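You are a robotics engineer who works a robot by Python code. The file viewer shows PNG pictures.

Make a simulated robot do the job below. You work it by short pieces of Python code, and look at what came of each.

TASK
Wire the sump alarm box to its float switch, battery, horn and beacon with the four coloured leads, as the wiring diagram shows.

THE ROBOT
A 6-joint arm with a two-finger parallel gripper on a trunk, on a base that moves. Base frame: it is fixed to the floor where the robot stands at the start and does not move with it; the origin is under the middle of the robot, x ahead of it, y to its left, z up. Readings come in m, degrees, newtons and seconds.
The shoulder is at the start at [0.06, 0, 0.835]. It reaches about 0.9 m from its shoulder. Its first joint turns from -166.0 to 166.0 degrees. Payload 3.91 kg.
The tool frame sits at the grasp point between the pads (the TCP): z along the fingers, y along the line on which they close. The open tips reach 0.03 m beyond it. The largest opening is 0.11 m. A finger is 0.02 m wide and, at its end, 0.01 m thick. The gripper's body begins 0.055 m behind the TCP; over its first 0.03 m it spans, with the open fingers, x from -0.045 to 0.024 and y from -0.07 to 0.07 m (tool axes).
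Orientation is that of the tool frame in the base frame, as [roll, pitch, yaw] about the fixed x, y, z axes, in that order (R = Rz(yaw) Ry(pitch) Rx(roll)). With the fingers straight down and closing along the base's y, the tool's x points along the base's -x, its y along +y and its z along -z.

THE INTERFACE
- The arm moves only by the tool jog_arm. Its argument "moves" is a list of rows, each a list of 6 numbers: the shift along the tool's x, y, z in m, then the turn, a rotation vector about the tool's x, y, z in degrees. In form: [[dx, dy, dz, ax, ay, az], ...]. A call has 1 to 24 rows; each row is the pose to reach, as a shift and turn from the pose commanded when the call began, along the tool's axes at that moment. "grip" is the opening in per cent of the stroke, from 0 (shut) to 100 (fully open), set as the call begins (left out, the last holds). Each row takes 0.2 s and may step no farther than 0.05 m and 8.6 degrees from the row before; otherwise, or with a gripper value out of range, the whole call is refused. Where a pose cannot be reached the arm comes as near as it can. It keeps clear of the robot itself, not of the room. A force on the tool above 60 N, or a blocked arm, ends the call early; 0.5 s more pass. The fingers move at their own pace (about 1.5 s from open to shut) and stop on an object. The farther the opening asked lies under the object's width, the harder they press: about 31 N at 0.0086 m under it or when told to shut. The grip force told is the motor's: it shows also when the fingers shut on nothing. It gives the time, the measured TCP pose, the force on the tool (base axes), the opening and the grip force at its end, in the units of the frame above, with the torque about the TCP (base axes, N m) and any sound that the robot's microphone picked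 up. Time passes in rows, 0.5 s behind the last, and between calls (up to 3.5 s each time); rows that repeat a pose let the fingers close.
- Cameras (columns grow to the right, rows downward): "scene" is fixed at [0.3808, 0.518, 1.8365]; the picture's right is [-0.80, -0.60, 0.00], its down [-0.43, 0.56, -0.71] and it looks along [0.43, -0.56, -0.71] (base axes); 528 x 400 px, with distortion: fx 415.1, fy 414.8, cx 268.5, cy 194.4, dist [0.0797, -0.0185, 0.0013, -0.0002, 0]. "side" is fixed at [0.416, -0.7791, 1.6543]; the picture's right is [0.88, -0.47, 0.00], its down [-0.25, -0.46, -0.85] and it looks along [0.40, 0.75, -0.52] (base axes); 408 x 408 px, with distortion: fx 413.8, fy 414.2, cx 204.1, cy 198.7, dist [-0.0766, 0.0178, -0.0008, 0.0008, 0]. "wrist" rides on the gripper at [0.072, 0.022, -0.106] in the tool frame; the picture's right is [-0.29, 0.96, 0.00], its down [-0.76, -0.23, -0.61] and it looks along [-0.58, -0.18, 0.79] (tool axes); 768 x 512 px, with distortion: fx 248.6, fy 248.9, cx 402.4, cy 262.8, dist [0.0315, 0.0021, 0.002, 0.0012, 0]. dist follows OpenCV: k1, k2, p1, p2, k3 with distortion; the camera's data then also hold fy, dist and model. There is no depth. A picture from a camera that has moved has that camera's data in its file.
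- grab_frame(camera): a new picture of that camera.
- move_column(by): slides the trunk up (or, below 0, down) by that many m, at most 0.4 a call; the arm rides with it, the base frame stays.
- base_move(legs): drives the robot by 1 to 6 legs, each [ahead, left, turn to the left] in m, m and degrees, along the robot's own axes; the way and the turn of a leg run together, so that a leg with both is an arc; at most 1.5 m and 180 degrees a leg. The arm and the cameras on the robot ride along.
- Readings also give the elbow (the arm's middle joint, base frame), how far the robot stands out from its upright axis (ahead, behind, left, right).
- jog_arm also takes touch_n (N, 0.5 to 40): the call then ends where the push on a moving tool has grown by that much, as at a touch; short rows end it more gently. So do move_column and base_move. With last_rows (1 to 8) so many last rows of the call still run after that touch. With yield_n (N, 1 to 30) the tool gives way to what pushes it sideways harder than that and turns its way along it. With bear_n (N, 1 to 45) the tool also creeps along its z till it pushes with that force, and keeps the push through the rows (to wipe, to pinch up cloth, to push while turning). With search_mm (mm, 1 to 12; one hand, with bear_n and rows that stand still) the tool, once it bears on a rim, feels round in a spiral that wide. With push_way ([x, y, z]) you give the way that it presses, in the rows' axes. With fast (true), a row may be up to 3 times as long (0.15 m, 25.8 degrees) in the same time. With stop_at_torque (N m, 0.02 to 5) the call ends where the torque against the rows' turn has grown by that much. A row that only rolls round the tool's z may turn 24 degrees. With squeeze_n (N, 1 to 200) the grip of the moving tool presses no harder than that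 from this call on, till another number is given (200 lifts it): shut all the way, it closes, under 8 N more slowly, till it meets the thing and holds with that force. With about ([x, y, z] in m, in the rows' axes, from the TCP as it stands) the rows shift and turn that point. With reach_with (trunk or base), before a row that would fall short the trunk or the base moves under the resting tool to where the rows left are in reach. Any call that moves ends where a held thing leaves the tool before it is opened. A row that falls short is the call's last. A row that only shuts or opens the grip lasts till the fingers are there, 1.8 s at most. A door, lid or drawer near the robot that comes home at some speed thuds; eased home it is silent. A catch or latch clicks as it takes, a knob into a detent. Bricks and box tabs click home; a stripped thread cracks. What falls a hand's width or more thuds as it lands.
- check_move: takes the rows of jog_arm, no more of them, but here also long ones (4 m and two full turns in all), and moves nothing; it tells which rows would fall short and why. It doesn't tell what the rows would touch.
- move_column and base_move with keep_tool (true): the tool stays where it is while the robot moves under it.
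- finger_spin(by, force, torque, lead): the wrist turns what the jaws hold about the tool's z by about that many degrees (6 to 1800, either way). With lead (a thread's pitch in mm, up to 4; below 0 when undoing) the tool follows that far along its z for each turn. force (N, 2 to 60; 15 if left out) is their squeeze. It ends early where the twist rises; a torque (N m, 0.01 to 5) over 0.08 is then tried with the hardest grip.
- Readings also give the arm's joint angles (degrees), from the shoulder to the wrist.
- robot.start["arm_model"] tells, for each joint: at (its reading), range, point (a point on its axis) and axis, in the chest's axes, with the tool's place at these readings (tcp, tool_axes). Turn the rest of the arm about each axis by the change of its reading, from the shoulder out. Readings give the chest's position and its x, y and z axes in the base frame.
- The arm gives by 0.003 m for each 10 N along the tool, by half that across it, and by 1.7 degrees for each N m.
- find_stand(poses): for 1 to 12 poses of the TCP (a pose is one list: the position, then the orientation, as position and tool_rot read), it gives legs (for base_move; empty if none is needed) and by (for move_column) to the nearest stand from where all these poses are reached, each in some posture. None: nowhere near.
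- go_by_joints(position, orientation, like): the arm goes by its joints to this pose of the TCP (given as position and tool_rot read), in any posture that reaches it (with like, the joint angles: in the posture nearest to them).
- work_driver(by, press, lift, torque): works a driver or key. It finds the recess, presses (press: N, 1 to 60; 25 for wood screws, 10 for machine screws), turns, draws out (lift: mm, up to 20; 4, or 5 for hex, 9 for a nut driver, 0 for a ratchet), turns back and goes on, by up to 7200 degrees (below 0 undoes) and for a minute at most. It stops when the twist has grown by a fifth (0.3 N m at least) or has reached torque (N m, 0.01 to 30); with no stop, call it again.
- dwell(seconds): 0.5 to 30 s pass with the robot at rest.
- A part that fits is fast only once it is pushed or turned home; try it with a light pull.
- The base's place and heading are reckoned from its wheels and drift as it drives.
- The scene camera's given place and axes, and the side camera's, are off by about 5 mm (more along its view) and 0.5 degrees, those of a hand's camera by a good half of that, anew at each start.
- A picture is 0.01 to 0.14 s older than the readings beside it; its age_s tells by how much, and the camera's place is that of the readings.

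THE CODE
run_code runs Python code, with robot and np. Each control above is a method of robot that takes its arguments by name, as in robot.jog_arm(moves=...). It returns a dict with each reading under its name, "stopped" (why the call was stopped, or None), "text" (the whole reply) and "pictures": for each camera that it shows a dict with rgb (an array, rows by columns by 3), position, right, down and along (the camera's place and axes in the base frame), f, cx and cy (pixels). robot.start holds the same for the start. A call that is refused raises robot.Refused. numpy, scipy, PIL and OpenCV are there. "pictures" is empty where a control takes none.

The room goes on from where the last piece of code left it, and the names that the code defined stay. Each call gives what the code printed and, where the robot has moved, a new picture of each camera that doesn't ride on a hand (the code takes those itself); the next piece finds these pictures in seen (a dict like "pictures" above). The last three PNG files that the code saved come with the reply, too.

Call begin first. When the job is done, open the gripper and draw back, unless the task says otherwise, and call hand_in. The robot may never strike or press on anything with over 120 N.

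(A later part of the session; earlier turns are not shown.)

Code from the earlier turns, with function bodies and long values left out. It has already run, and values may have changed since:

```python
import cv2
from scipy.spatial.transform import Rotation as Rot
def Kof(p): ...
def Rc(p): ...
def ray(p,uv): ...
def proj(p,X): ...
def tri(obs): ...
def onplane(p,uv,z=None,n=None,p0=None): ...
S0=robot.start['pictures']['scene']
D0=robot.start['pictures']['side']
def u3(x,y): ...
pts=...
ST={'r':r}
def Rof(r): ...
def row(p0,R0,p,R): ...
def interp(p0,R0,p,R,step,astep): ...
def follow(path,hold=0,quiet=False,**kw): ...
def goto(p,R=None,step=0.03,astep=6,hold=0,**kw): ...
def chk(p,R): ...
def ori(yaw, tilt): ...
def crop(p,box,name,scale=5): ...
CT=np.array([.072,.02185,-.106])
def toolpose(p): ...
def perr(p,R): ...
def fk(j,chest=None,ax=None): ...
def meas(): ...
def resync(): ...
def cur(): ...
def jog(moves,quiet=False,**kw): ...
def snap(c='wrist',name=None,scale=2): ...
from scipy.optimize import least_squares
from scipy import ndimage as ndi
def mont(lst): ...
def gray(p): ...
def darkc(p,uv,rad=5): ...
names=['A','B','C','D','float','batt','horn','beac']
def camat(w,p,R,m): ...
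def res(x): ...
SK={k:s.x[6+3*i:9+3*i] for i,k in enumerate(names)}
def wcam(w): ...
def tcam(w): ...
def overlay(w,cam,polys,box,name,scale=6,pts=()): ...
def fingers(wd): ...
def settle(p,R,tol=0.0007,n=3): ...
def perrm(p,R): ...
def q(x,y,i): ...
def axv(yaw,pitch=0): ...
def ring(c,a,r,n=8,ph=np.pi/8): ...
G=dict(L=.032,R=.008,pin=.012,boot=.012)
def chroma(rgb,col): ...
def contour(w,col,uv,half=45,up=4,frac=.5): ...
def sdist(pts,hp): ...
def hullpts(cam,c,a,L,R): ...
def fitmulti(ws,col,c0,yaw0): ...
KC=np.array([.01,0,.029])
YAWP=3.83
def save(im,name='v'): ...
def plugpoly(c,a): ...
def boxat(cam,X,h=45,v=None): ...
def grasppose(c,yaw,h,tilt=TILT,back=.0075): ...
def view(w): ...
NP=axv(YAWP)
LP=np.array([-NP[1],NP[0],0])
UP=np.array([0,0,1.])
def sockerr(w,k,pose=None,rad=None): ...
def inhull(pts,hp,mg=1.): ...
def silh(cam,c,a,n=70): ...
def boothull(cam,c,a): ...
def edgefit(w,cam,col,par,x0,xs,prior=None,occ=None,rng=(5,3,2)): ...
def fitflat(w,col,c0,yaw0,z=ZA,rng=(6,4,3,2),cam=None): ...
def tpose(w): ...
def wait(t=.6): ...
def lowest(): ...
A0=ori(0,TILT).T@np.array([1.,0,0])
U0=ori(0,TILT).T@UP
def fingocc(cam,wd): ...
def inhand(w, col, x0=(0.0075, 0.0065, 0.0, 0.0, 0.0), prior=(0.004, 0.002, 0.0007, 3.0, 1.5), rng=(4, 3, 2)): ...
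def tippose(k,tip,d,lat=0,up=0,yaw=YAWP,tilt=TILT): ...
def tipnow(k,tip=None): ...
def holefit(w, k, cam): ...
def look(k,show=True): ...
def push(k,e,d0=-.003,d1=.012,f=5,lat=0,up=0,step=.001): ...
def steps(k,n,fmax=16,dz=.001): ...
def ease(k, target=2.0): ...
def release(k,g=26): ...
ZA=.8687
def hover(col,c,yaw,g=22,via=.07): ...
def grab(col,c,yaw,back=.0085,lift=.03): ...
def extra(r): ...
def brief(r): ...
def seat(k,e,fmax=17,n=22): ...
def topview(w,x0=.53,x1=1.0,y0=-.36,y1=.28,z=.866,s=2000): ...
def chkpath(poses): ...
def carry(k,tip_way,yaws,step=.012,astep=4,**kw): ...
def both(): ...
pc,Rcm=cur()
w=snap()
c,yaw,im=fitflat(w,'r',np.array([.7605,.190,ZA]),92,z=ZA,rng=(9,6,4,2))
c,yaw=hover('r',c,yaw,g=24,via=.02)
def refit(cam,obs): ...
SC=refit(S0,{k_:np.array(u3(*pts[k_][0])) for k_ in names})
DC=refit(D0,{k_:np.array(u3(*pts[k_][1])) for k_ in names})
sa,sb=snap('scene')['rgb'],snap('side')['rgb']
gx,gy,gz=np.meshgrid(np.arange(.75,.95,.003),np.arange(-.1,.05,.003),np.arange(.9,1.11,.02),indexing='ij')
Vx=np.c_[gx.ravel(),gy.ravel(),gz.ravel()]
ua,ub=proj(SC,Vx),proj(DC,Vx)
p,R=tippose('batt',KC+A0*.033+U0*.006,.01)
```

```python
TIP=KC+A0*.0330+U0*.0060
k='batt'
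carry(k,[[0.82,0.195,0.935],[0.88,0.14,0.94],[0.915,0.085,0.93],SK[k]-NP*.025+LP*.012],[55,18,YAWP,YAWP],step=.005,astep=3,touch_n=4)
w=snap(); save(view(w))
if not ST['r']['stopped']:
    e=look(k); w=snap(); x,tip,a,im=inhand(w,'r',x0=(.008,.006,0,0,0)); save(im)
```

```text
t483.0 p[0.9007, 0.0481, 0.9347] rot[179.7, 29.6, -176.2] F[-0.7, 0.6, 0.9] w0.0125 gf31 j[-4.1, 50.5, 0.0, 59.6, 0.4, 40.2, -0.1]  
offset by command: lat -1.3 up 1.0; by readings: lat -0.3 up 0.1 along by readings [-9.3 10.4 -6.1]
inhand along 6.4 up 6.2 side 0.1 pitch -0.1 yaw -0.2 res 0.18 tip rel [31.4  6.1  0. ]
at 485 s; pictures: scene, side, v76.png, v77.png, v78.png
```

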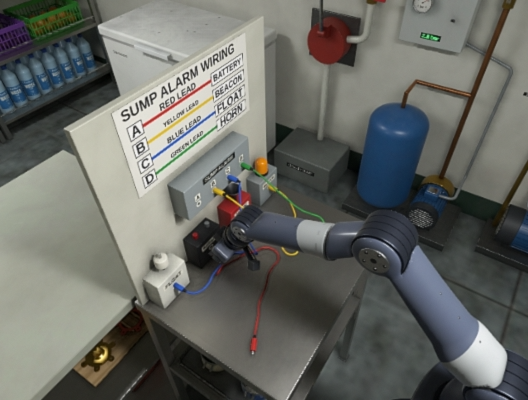

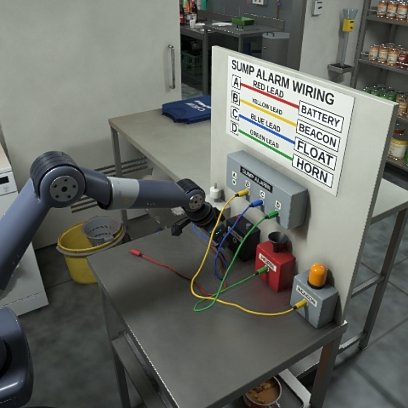

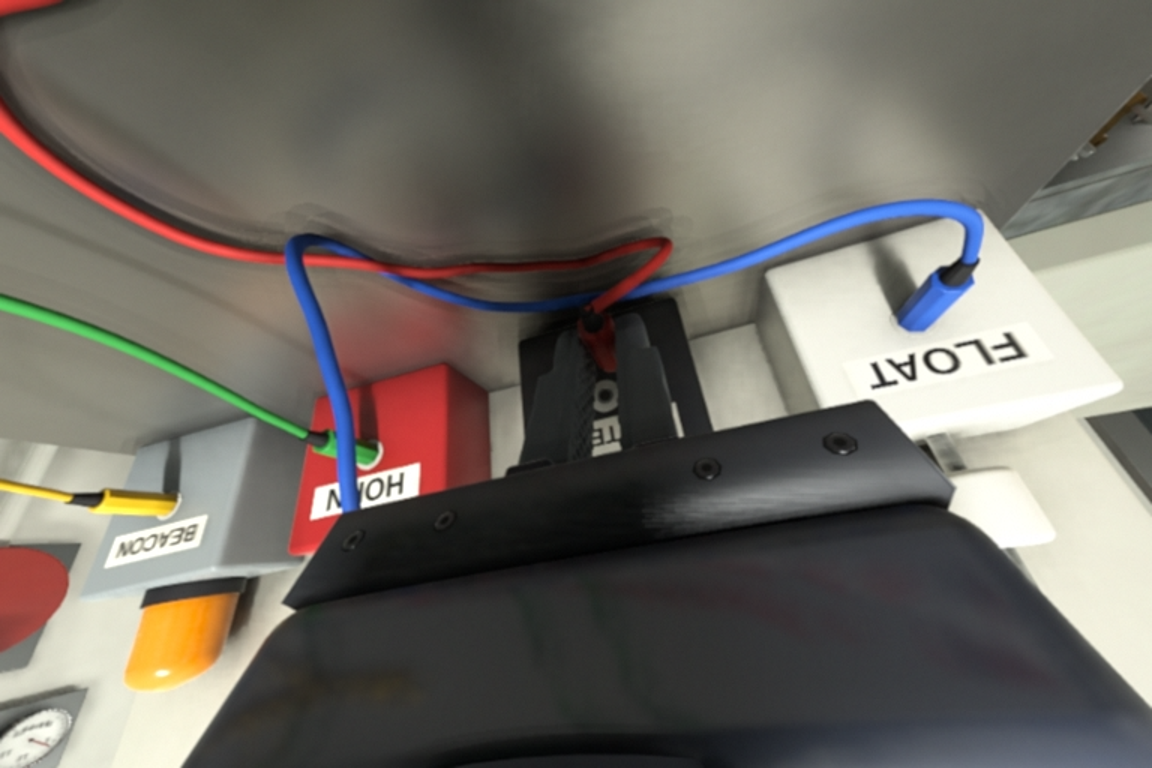

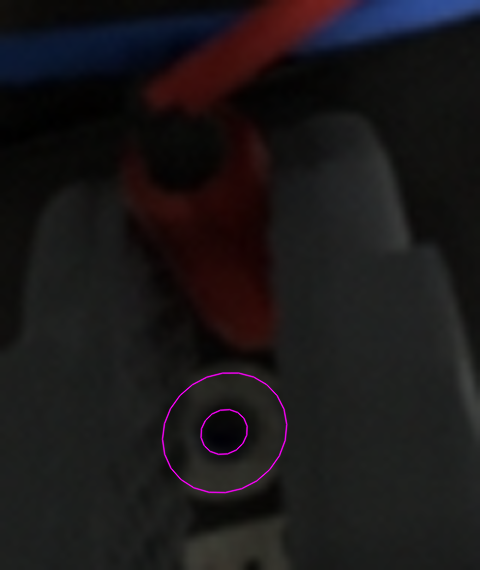

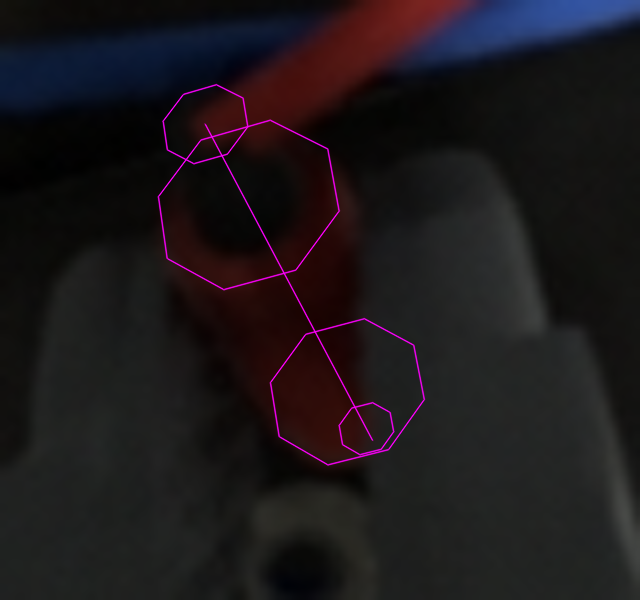

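```python
ok=seat(k,e)
if ok:
    ease(k)
    pc,Rcm=cur(); jog([row(pc,Rcm,pc+NP*.0007,Rcm)]*2,quiet=True); jog([[0]*6]*2,grip=26)
    pc,Rcm=cur(); goto(pc-NP*.008+UP*.022,Rcm,step=.004,quiet=True,touch_n=4); goto(pc-NP*.03+UP*.04+LP*.025,Rcm,step=.005,hold=2,touch_n=4)
    w=snap(); save(overlay(w,wcam(w),plugpoly(SK[k]-NP*G['L']/2,NP),boxat(wcam(w),SK[k],60,60),None,5)); save(view(w))
```

```text
before [-1.9  0.3 -0.3] [0.11, 0.16, -0.07]
t488.8 p[0.9284, 0.0377, 0.936] rot[179.7, 29.3, -176.2] F[-1.4, 1.2, 0.3] w0.0125 gf31 j[-2.8, 55.0, 0.0, 50.9, 1.2, 44.8, -1.8] STOP stopped in row 9: the force on the tool changed by as much as  
after [ 3.4  0.3 -0.4]
rest [ 3.2  0.8 -0.3] [-0.85, 0.26, 0.61] [-0.04, -0.02, 0.01] []
0 [ 3.4  0.3 -0.1] F -4.1 0.8 0.6
1 [ 3.4  0.3 -0.1] F -4.0 0.8 0.3
2 [ 4.7 -0.3 -0.7] F -5.5 0.7 2.4
3 [4.9 0.5 0.3] F -7.8 -0.5 1.1
4 [ 5.6  0.8 -0.3] F -8.9 -0.1 2.6
5 [ 5.9 -0.1  0. ] F -10.3 0.5 2.8
6 [ 7.2  0.8 -0.9] F -12.1 0.6 3.4
7 [ 7.8 -0.4 -0.5] F -9.2 1.4 2.8
t495.8 p[0.936, 0.0374, 0.9369] rot[179.8, 29.5, -176.1] F[-8.8, 0.6, 1.8] w0.0125 gf31 j[-2.9, 56.2, 0.0, 48.7, 1.0, 45.5, -1.7]  [-9.33, 0.77, 2.27] heard: snap
8 [10.7 -0.5  0.1] F -9.3 1.4 2.3
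9 [10.7 -0.6  0.1] F -10.1 0.9 3.1
10 [10.8 -0.  -0. ] F -13.0 1.1 3.3
11 [11.1  0.3  0.2] F -15.0 0.8 3.2
12 [11.1  0.2  0.3] F -18.6 0.6 3.1
snap True
 ease [10.9  0.1  0.1] F along -8.1 lat 1.2 up 2.3
 ease [10.2  0.1  0. ] F along 4.2 lat 0.4 up 1.3
t502.4 p[0.9358, 0.0373, 0.9365] rot[179.9, 30.1, -176.1] F[-0.1, 0.3, 0.1] w0.0288 gf0 j[-2.9, 55.7, 0.0, 49.8, 0.9, 44.3, -1.6]  [0.16, -0.03, 0.34]
t506.1 p[0.9018, 0.06, 0.9765] rot[179.9, 30.1, -176.1] F[0.4, 0.4, 0.0] w0.0288 gf0 j[-5.3, 48.3, 0.0, 56.4, -0.8, 45.1, 1.8]  [0.22, 0.33, -0.21]
at 506 s; pictures: scene, side, v79.png, v80.png
```

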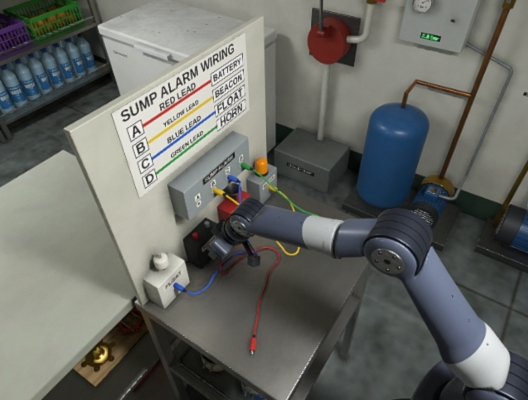

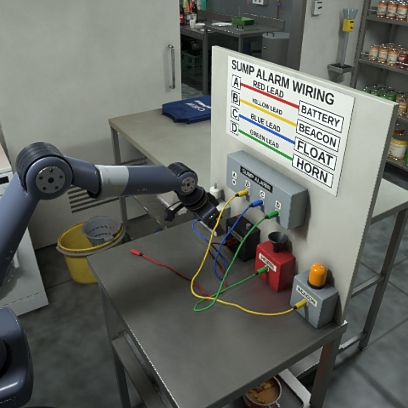

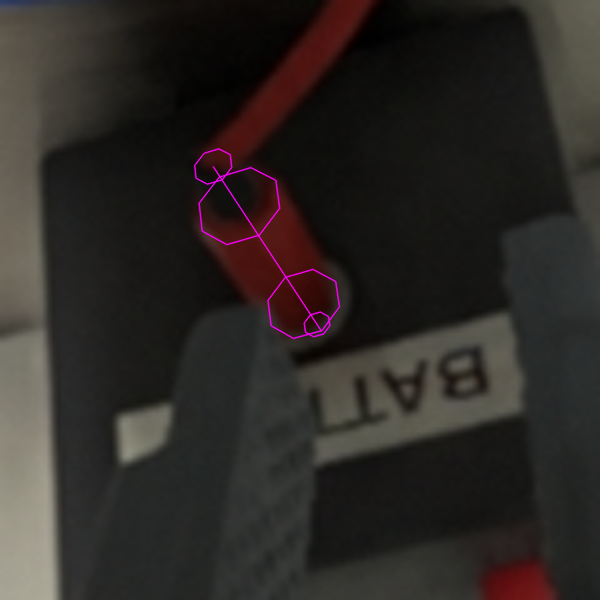

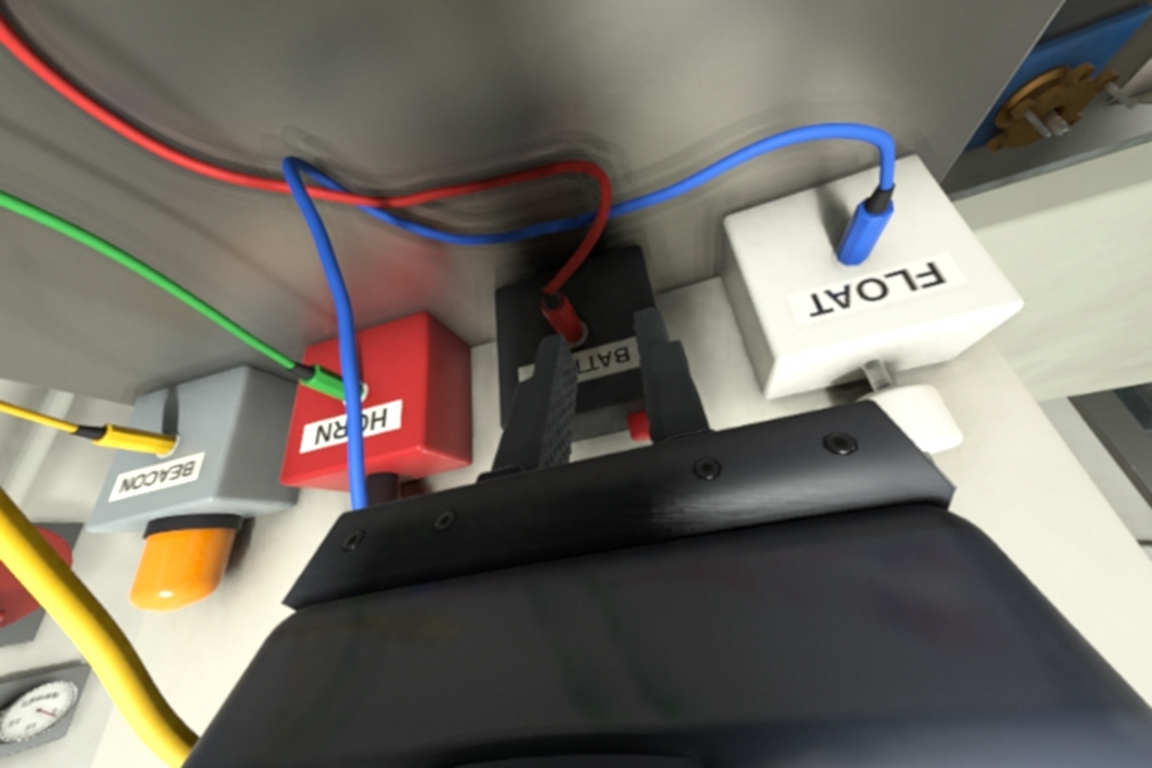

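```python
goto([0.85,0.11,1.0],step=.005,touch_n=4,quiet=True)
goto([0.74,0.16,1.04],ori(20,5),grip=100,quiet=True); goto([0.72,0.14,1.04],ori(10,0),hold=6); w=snap(); save(topview(w)); both()
```

```text
t512.9 p[0.7196, 0.1406, 1.038] rot[179.9, 0.6, -169.7] F[-0.4, -0.2, -0.6] w0.1102 gf0 j[-16.0, 33.7, 0.0, 64.9, 0.1, 80.7, 5.7]  [-0.2, -0.19, 0.1]
at 513 s; pictures: scene, side, v81.png, v82.png
```

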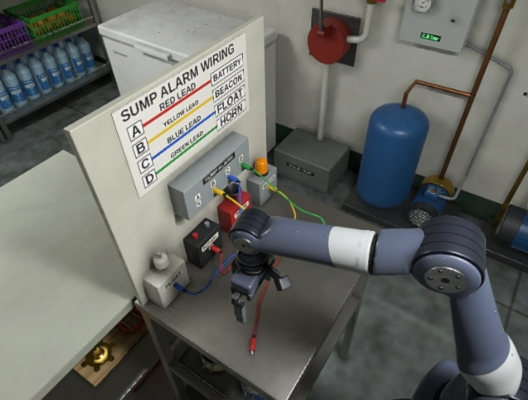

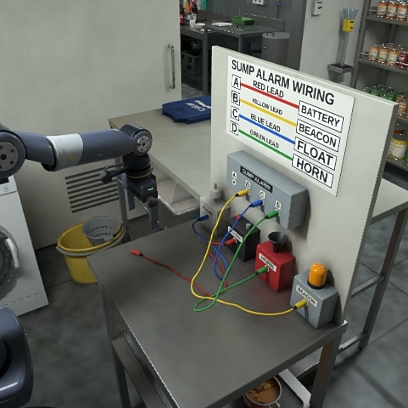

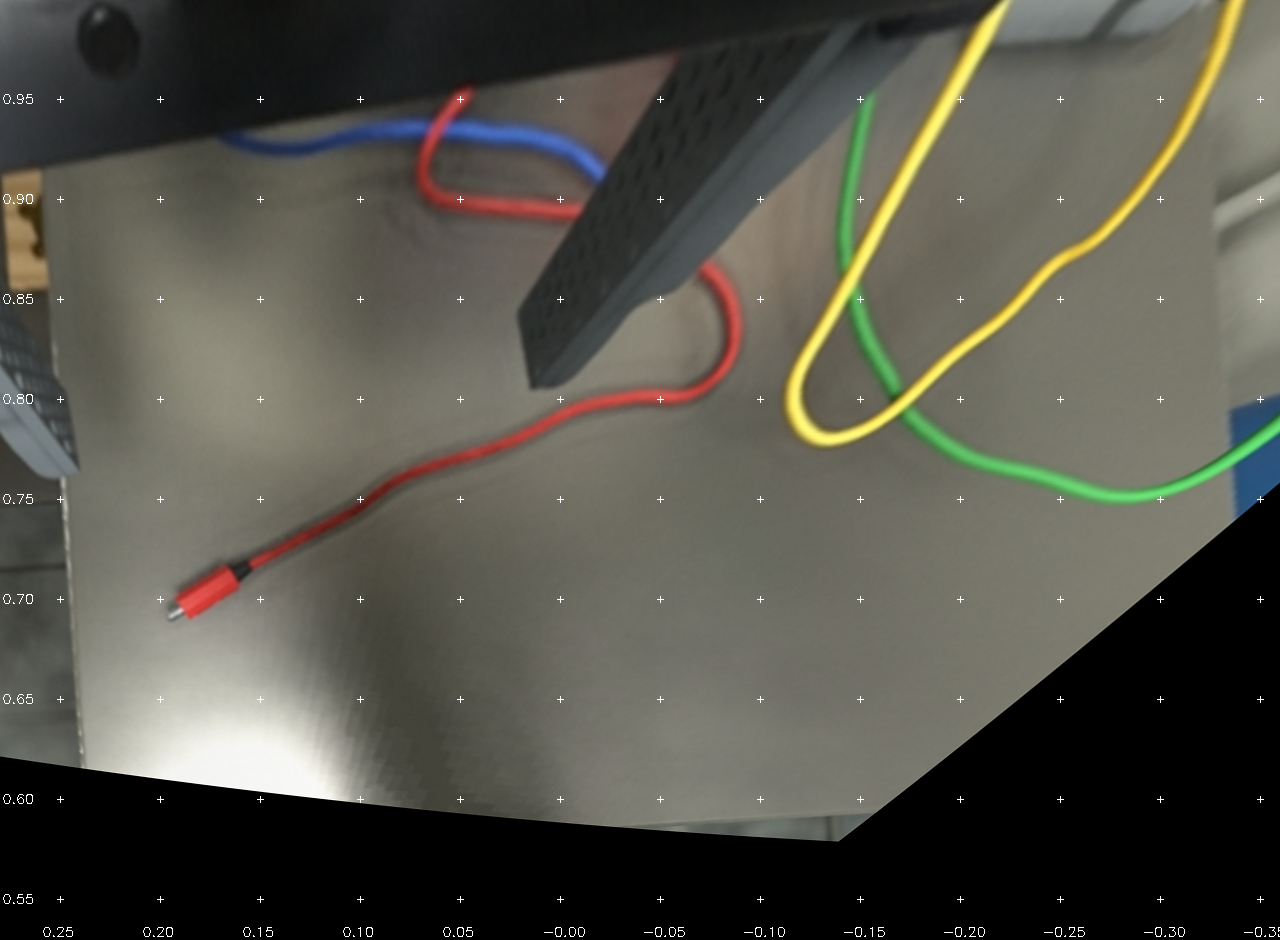

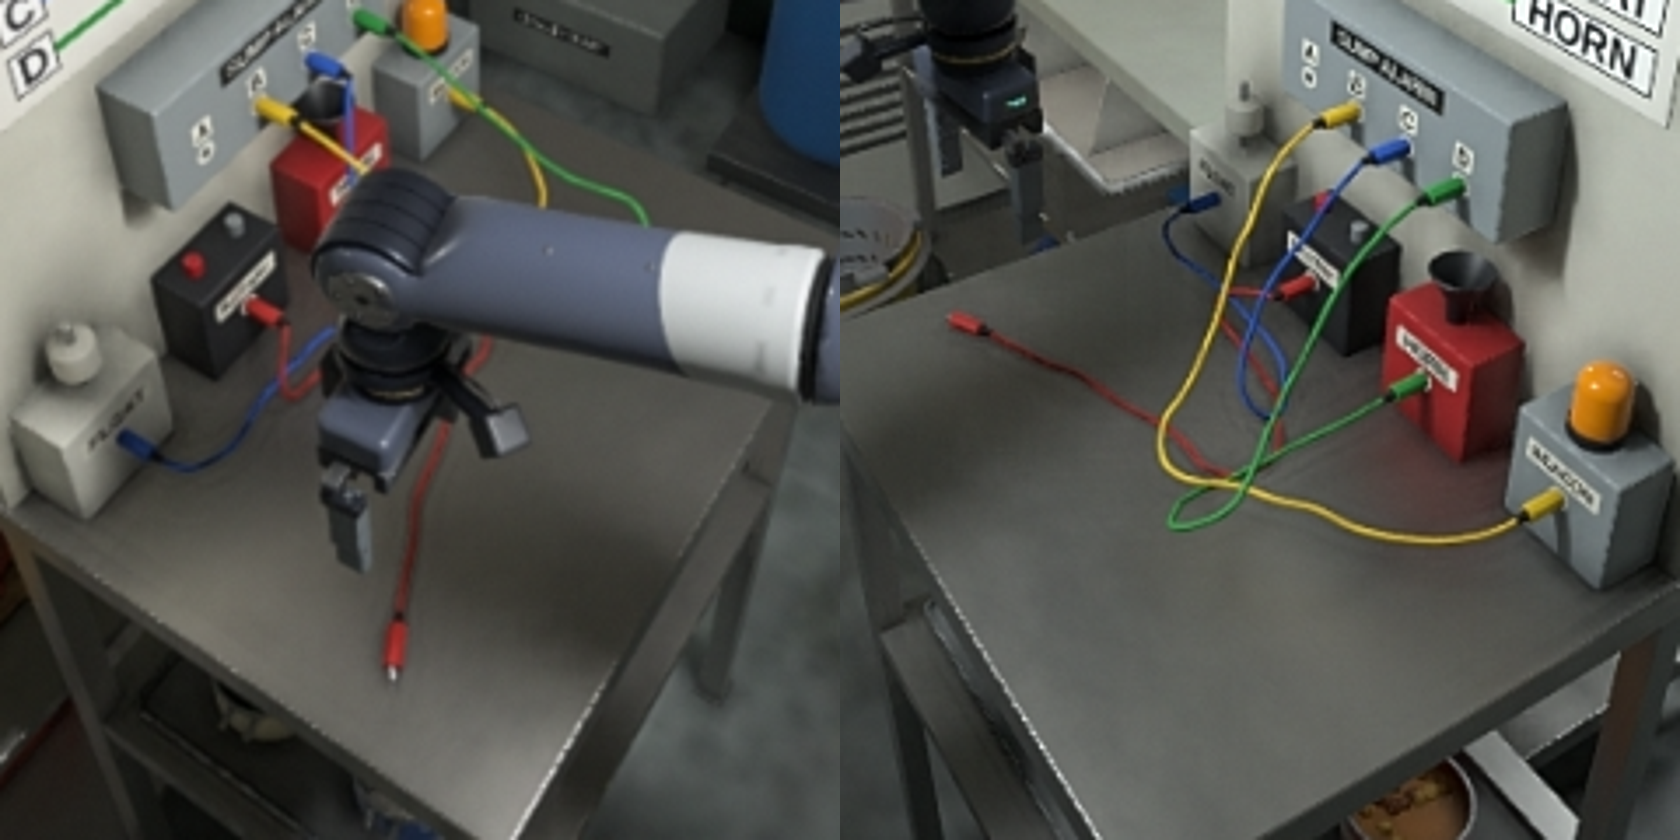

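```python
c0,yaw,im=fitflat(w,'r',np.array([.704,.176,ZA]),122,z=ZA)
c,yaw=hover('r',c0,yaw,g=26,via=.05)
print(c-c0)
if np.linalg.norm(c-c0)<.004: tip=grab('r',(2*c+c0)/3,yaw,lift=.02)
```

```text
plug [0.7035 0.1762 0.8687] yaw 122.4 res 0.21
t518.4 p[0.7106, 0.1642, 0.9201] rot[-179.4, 29.5, -57.3] F[0.0, 0.8, 0.2] w0.0289 gf0 j[-8.4, 47.4, 0.0, 68.4, 27.5, 78.3, -123.3]  [0.09, 0.19, -0.37]
plug [0.7039 0.1757 0.8687] yaw 122.5 res 0.13
[ 0.0004 -0.0005  0.    ]
t522.0 p[0.7121, 0.1636, 0.8912] rot[-179.6, 29.5, -57.4] F[0.4, 0.7, 0.3] w0.0289 gf0 j[-8.3, 50.0, 0.0, 69.4, 27.9, 75.2, -125.0] STOP stopped in row 7: the force on the tool changed by as much as  
low -0.0016
t524.1 p[0.7126, 0.1636, 0.8916] rot[-179.7, 29.4, -56.9] F[-0.1, 1.2, 0.1] w0.0123 gf31 j[-8.3, 50.1, 0.0, 69.0, 27.7, 75.6, -125.3]  [0.08, 0.12, 0.12]
t525.2 p[0.7124, 0.1628, 0.9113] rot[-179.7, 29.4, -56.9] F[-0.2, 0.2, -0.1] w0.0123 gf31 j[-8.3, 48.4, 0.0, 68.4, 27.4, 77.7, -124.2]  [0.04, -0.23, 0.06]
inhand along 8.5 up 7.5 side -0.0 pitch -0.6 yaw 0.8 res 0.12 tip rel [33.4  7.3  0.3]
at 525 s; pictures: scene, side, v83.png, v84.png, v85.png
```

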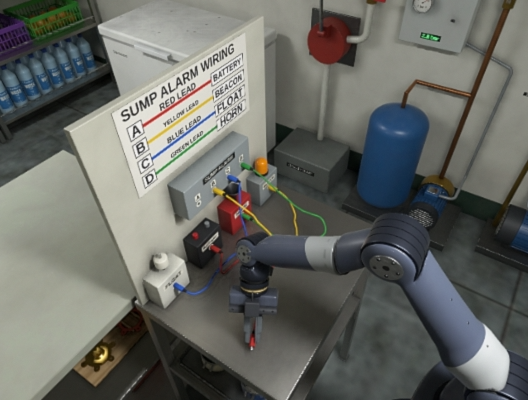

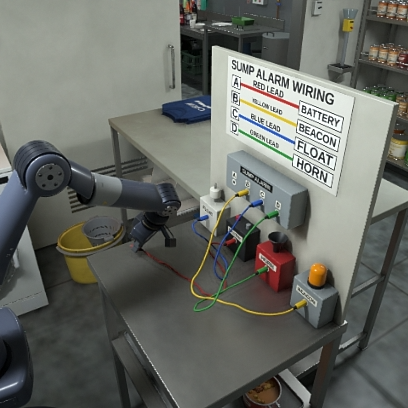

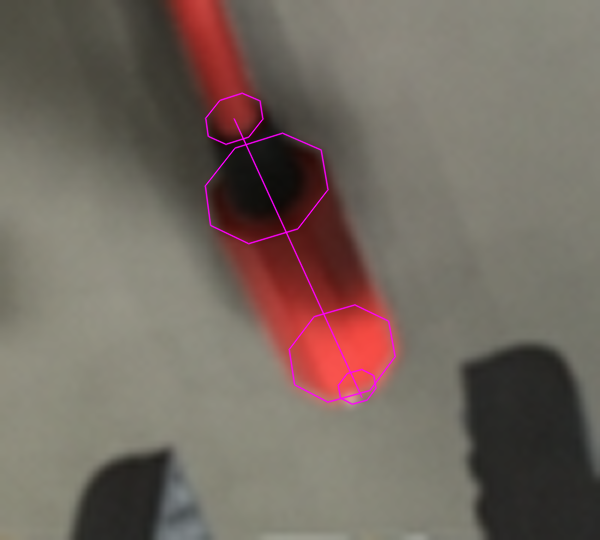

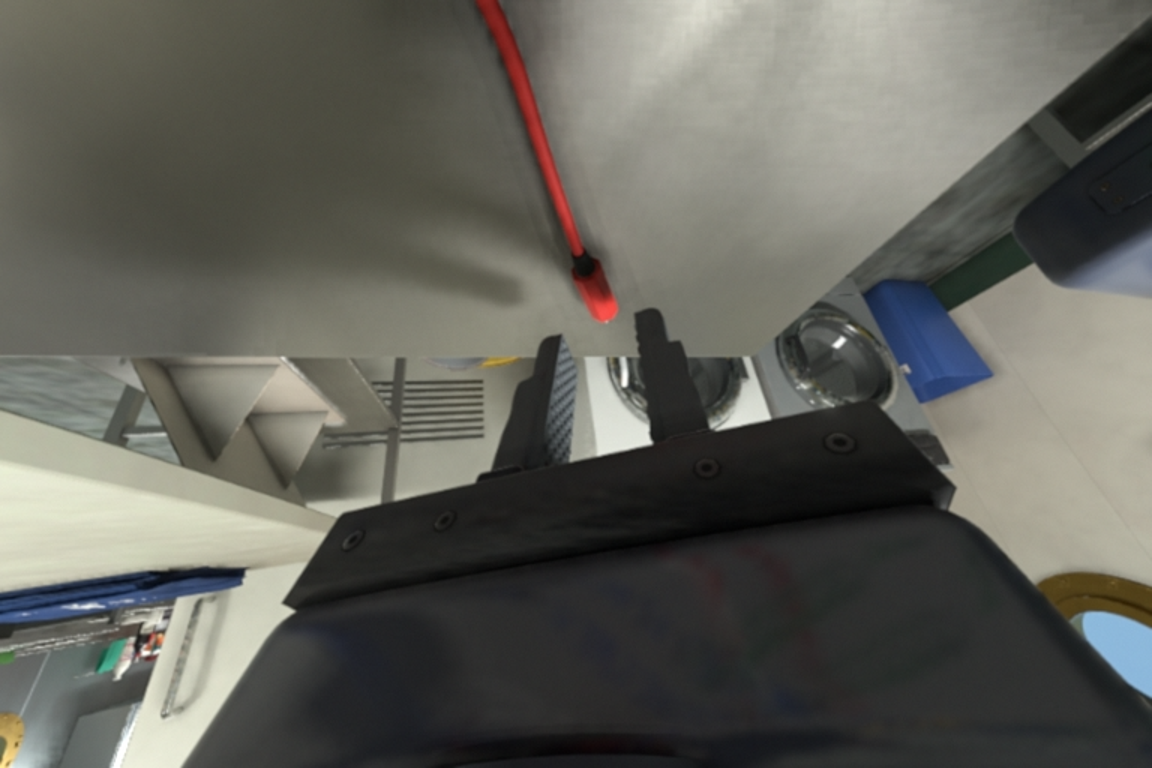

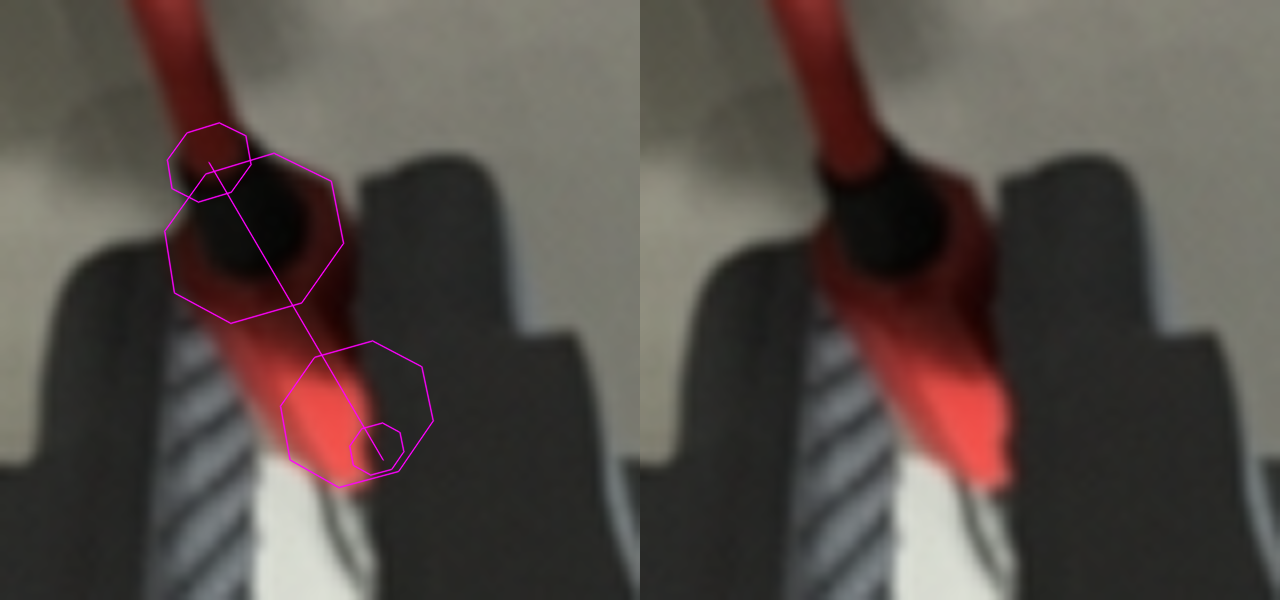

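```python
TIP=KC+A0*.0343+U0*.0068
k='A'
carry(k,[[0.74,0.20,0.96],[0.80,0.17,1.05],[0.87,0.10,1.10],SK[k]-NP*.04+LP*.012-UP*.005],[90,50,15,YAWP],step=.005,astep=3,touch_n=4)
w=snap(); save(view(w))
if not ST['r']['stopped']:
    e=look(k); w=snap(); x,tip,a,im=inhand(w,'r',x0=(.009,.0068,0,0,0)); save(im)
```

```text
t542.6 p[0.8798, 0.0609, 1.1171] rot[179.7, 29.9, -176.0] F[0.3, -0.6, -0.6] w0.0123 gf31 j[-5.5, 39.9, 0.0, 46.0, -0.5, 64.1, 1.5]  
offset by command: lat 1.0 up 0.7; by readings: lat 0.3 up -0.2 along by readings [-9.9  8.7 -6. ]
inhand along 8.8 up 7.0 side -0.2 pitch -1.2 yaw -0.6 res 0.16 tip rel [33.8  6.5 -0.5]
at 545 s; pictures: scene, side, v86.png, v87.png, v88.png
```

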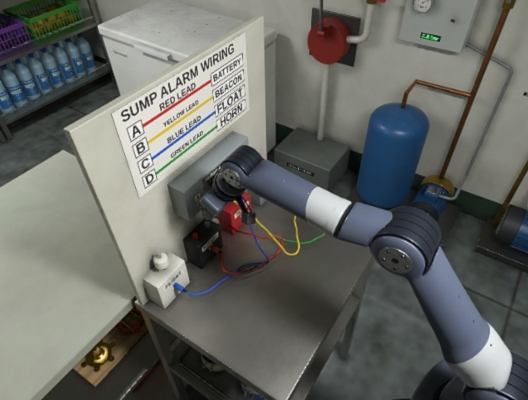

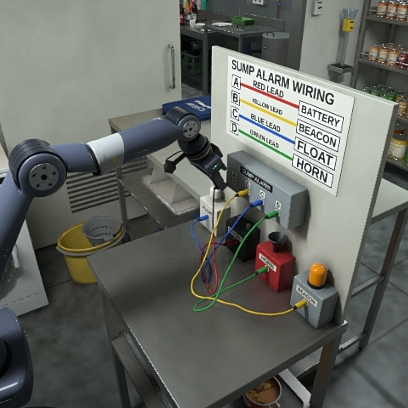

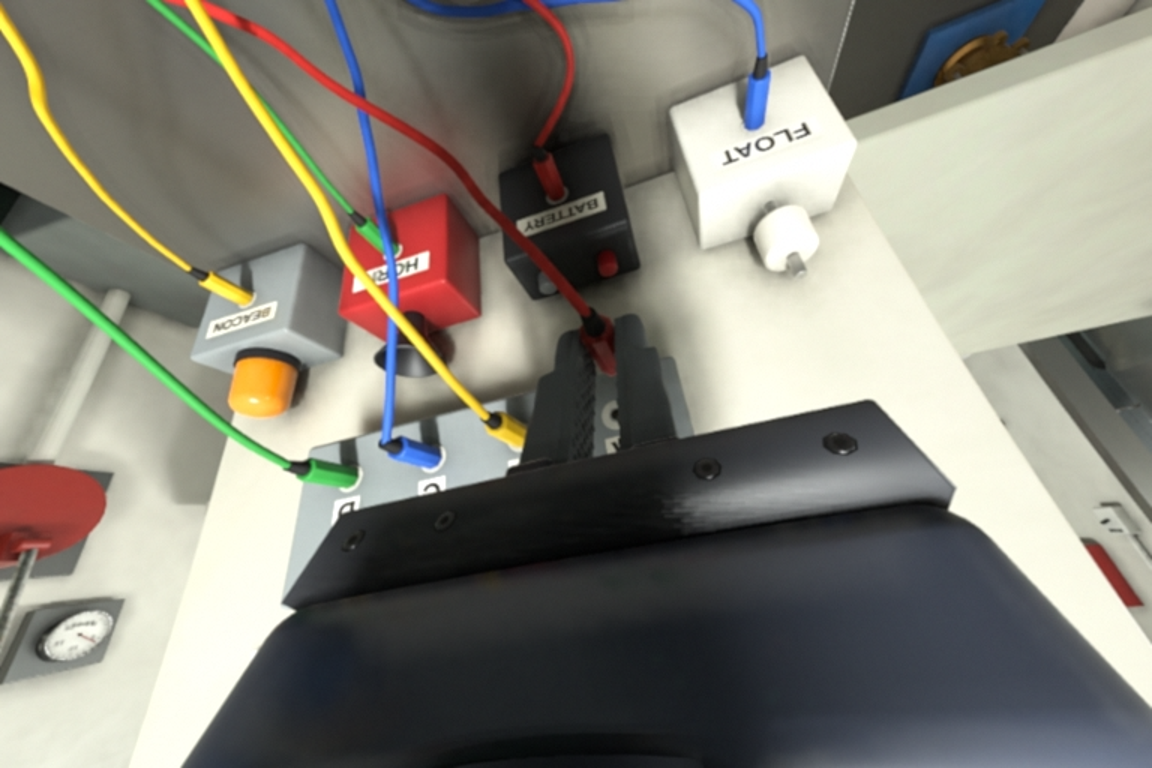

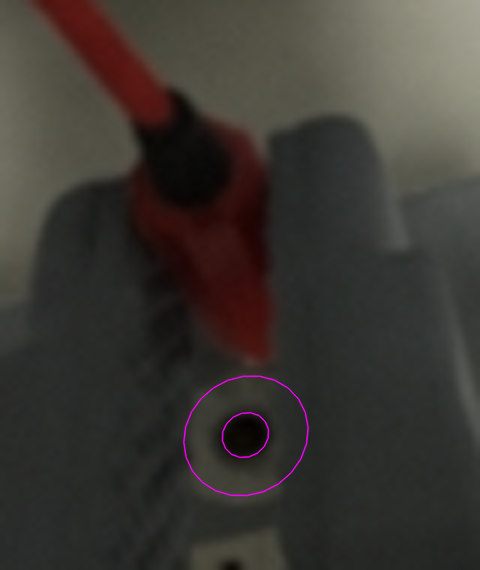

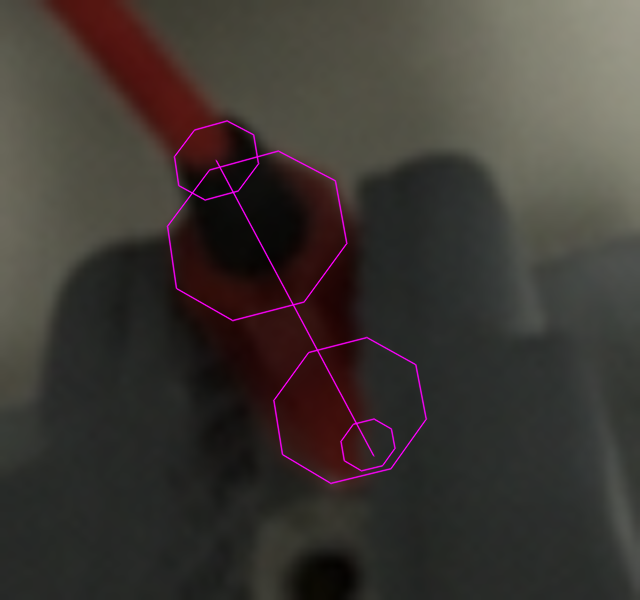

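```python
ok=seat(k,e)
if ok:
    ease(k); release(k)
    w=snap(); save(overlay(w,wcam(w),plugpoly(SK[k]-NP*G['L']/2,NP),boxat(wcam(w),SK[k],60,60),None,5)); save(view(w))
```

```text
before [-4.4  0.9 -0.5] [0.16, 0.32, -0.39]
t549.4 p[0.9262, 0.0536, 1.1248] rot[179.7, 29.9, -176.0] F[-1.1, -0.3, 0.1] w0.0123 gf31 j[-4.3, 49.4, 0.0, 28.8, 0.1, 71.8, 0.2] STOP stopped in row 11: the force on the tool changed by as much as 
after [4.9 0.8 0.7]
rest [4.9 0.8 0.7] [-0.54, -0.27, -0.1] [0.01, 0.01, -0.02] []
0 [4.7 0.4 1. ] F -3.6 -1.0 0.4
1 [4.8 1.1 0.8] F -4.3 0.1 1.1
2 [5.1 1.1 0.7] F -5.6 -0.1 1.1
3 [ 5.  -0.2  0.6] F -7.4 -1.1 0.9
4 [ 5.2 -0.2  0.7] F -8.4 -1.6 1.4
5 [6.3 0.2 0.2] F -9.3 -0.6 0.9
6 [6.5 0.7 0.9] F -10.9 -0.5 -0.7
7 [9.1 0.1 0.1] F -9.7 -1.6 -1.1
t556.2 p[0.9299, 0.0528, 1.1251] rot[179.8, 29.4, -176.0] F[-9.1, -1.2, -0.5] w0.0123 gf31 j[-4.4, 51.7, 0.0, 24.6, 0.0, 74.4, 0.3]  [-9.32, -1.97, -0.32] heard: snap
8 [9.4 0.1 0.6] F -9.4 -1.3 -0.3
9 [10.6  1.   0.6] F -10.1 -1.2 1.0
10 [11.2  0.6  0.8] F -12.3 -1.2 0.5
11 [10.9  0.6  0.3] F -14.6 -1.5 0.6
12 [10.8  0.7  0.9] F -18.1 -1.1 -1.9
snap True
 ease [11.1  0.7  0.9] F along -6.7 lat -0.6 up 1.1
 ease [10.4  0.6  1. ] F along 1.8 lat -0.8 up 0.7
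t562.1 p[0.9325, 0.0546, 1.1236] rot[180.0, 30.1, -176.0] F[-0.1, -0.1, -0.7] w0.0285 gf0 j[-4.5, 51.0, 0.0, 25.9, -0.1, 73.0, 0.4]  [0.57, -0.48, 0.23]
t564.4 p[0.897, 0.053, 1.1741] rot[180.0, 30.1, -176.0] F[-0.3, -0.4, -0.7] w0.0285 gf0 j[-4.5, 44.2, 0.0, 29.1, -0.1, 76.6, 0.5]  [0.06, -0.34, 0.03]
at 564 s; pictures: scene, side, v89.png, v90.png
```

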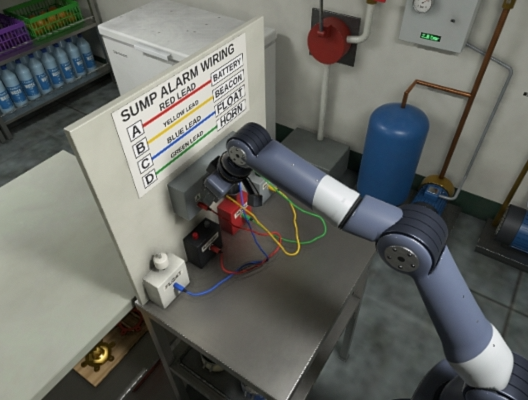

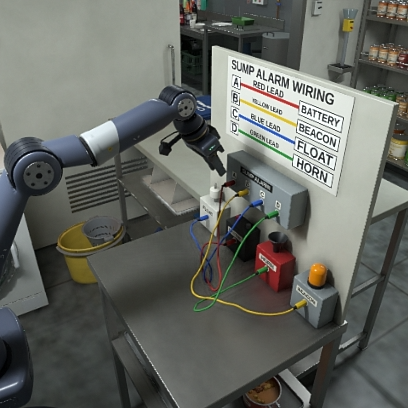

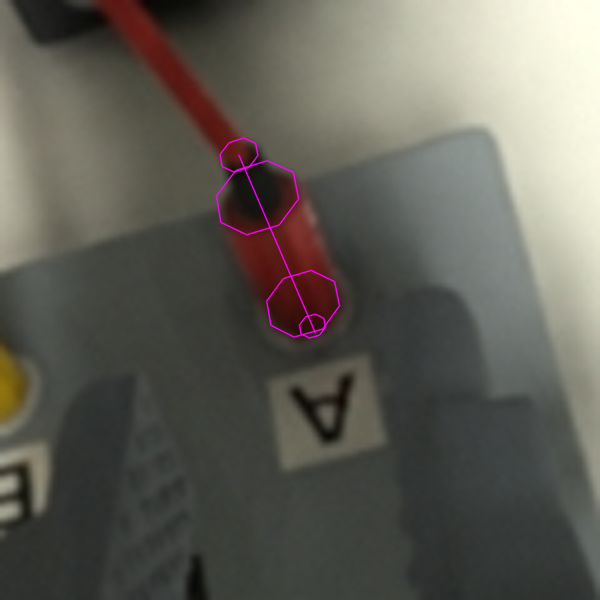

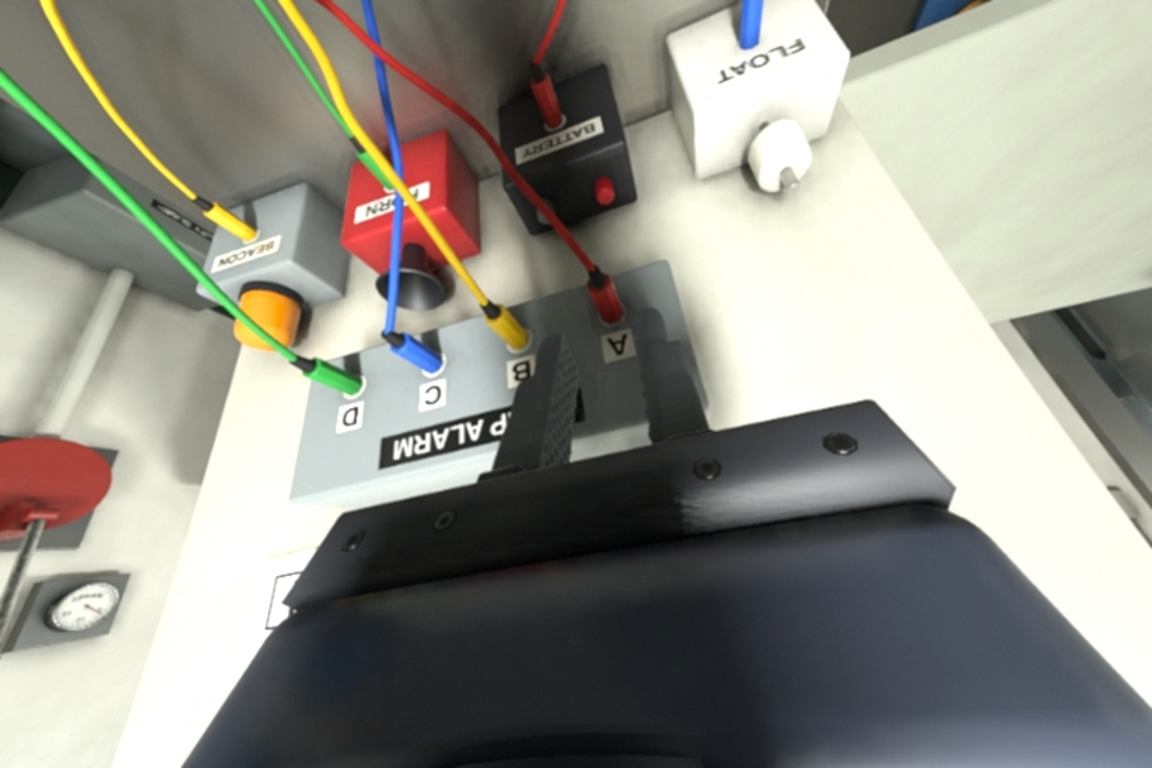

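```python
goto([0.84,0.05,1.20],ori(4,15),grip=100,quiet=True)
FV=[]
def vis(p,yw,tl):
    r=goto(p,ori(yw,tl),step=.02,astep=5,hold=6,quiet=True); FV.append(snap()); print(brief(r))
vis([0.87,-0.02,1.21],4,10)
vis([0.84,0.14,1.17],-40,15)
vis([0.83,0.16,1.00],-30,10)
goto([0.80,0.14,1.20],ori(0,15),step=.02,quiet=True)
goto([0.80,-0.20,1.22],ori(20,15),step=.02,quiet=True)
vis([0.86,-0.20,1.19],45,15)
vis([0.85,-0.30,1.05],45,15)
goto([0.80,-0.30,1.20],ori(20,10),step=.02,quiet=True)
cols=dict(A='r',B='y',C='b',D='g',float='b',batt='r',horn='g',beac='y')
rows_=[]
for w in FV:
    cm=wcam(w); t=[]
    for k_ in names:
        u=proj(cm,SK[k_]-NP*.015)[0]
        if ((SK[k_]-cm['position'])@cm['along']>0) and 25<u[0]<743 and 20<u[1]<492:
            t.append(cv2.resize(overlay(w,cm,plugpoly(SK[k_]-NP*G['L']/2,NP)[:2],boxat(cm,SK[k_]-NP*.015,32,32),None,6),(240,240),interpolation=cv2.INTER_AREA))
        else: t.append(np.zeros((240,240,3),np.uint8))
    rows_.append(np.hstack(t))
save(np.vstack(rows_))
```

```text
t566.3 p[0.8515, 0.019, 1.2024] rot[179.8, 13.1, -176.0] F[-0.7, -0.2, 0.2] w0.1094 gf0 j[-1.5, 53.7, 0.0, 2.9, 0.9, 110.2, -2.3]   out of reach, approached as far as the arm can: row 2 (row 2: joint 3 at its end (1 is at the shoulder); short by 0.004 m and 0.0 degrees)
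t566.3 p[0.8515, 0.019, 1.2024] rot[179.8, 13.1, -176.0] F[-0.7, -0.2, 0.2] w0.1094 gf0 j[-1.5, 53.7, 0.0, 2.9, 0.9, 110.2, -2.3] 
t569.4 p[0.8237, 0.1778, 1.1625] rot[177.8, 17.2, 139.2] F[-1.0, -0.2, 0.6] w0.1094 gf0 j[-21.4, 49.1, 0.0, 19.7, -14.3, 100.5, 57.9] 
t572.5 p[0.823, 0.1998, 0.9918] rot[178.4, 12.5, 149.8] F[0.8, 0.4, 0.2] w0.1094 gf0 j[-21.6, 49.9, 0.0, 46.8, -9.1, 74.3, 53.4] 
t581.3 p[0.8369, -0.1594, 1.1843] rot[-178.0, 17.3, -136.7] F[0.5, -0.6, -0.5] w0.1094 gf0 j[19.5, 56.3, 0.0, 2.3, 15.5, 110.8, -55.9]   out of reach, approached as far as the arm can: row 5 (row 5: joint 3 at its end (1 is at the shoulder); short by 0.006 m and 2.0 degrees)
t581.3 p[0.8369, -0.1594, 1.1843] rot[-178.0, 17.3, -136.7] F[0.5, -0.6, -0.5] w0.1094 gf0 j[19.5, 56.3, 0.0, 2.3, 15.5, 110.8, -55.9] 
t584.3 p[0.8322, -0.2609, 1.0424] rot[-178.1, 17.3, -136.1] F[0.1, -0.6, 0.3] w0.1094 gf0 j[28.3, 57.0, 0.0, 26.0, 15.8, 89.6, -71.0]
at 586 s; pictures: scene, side, v91.png
```

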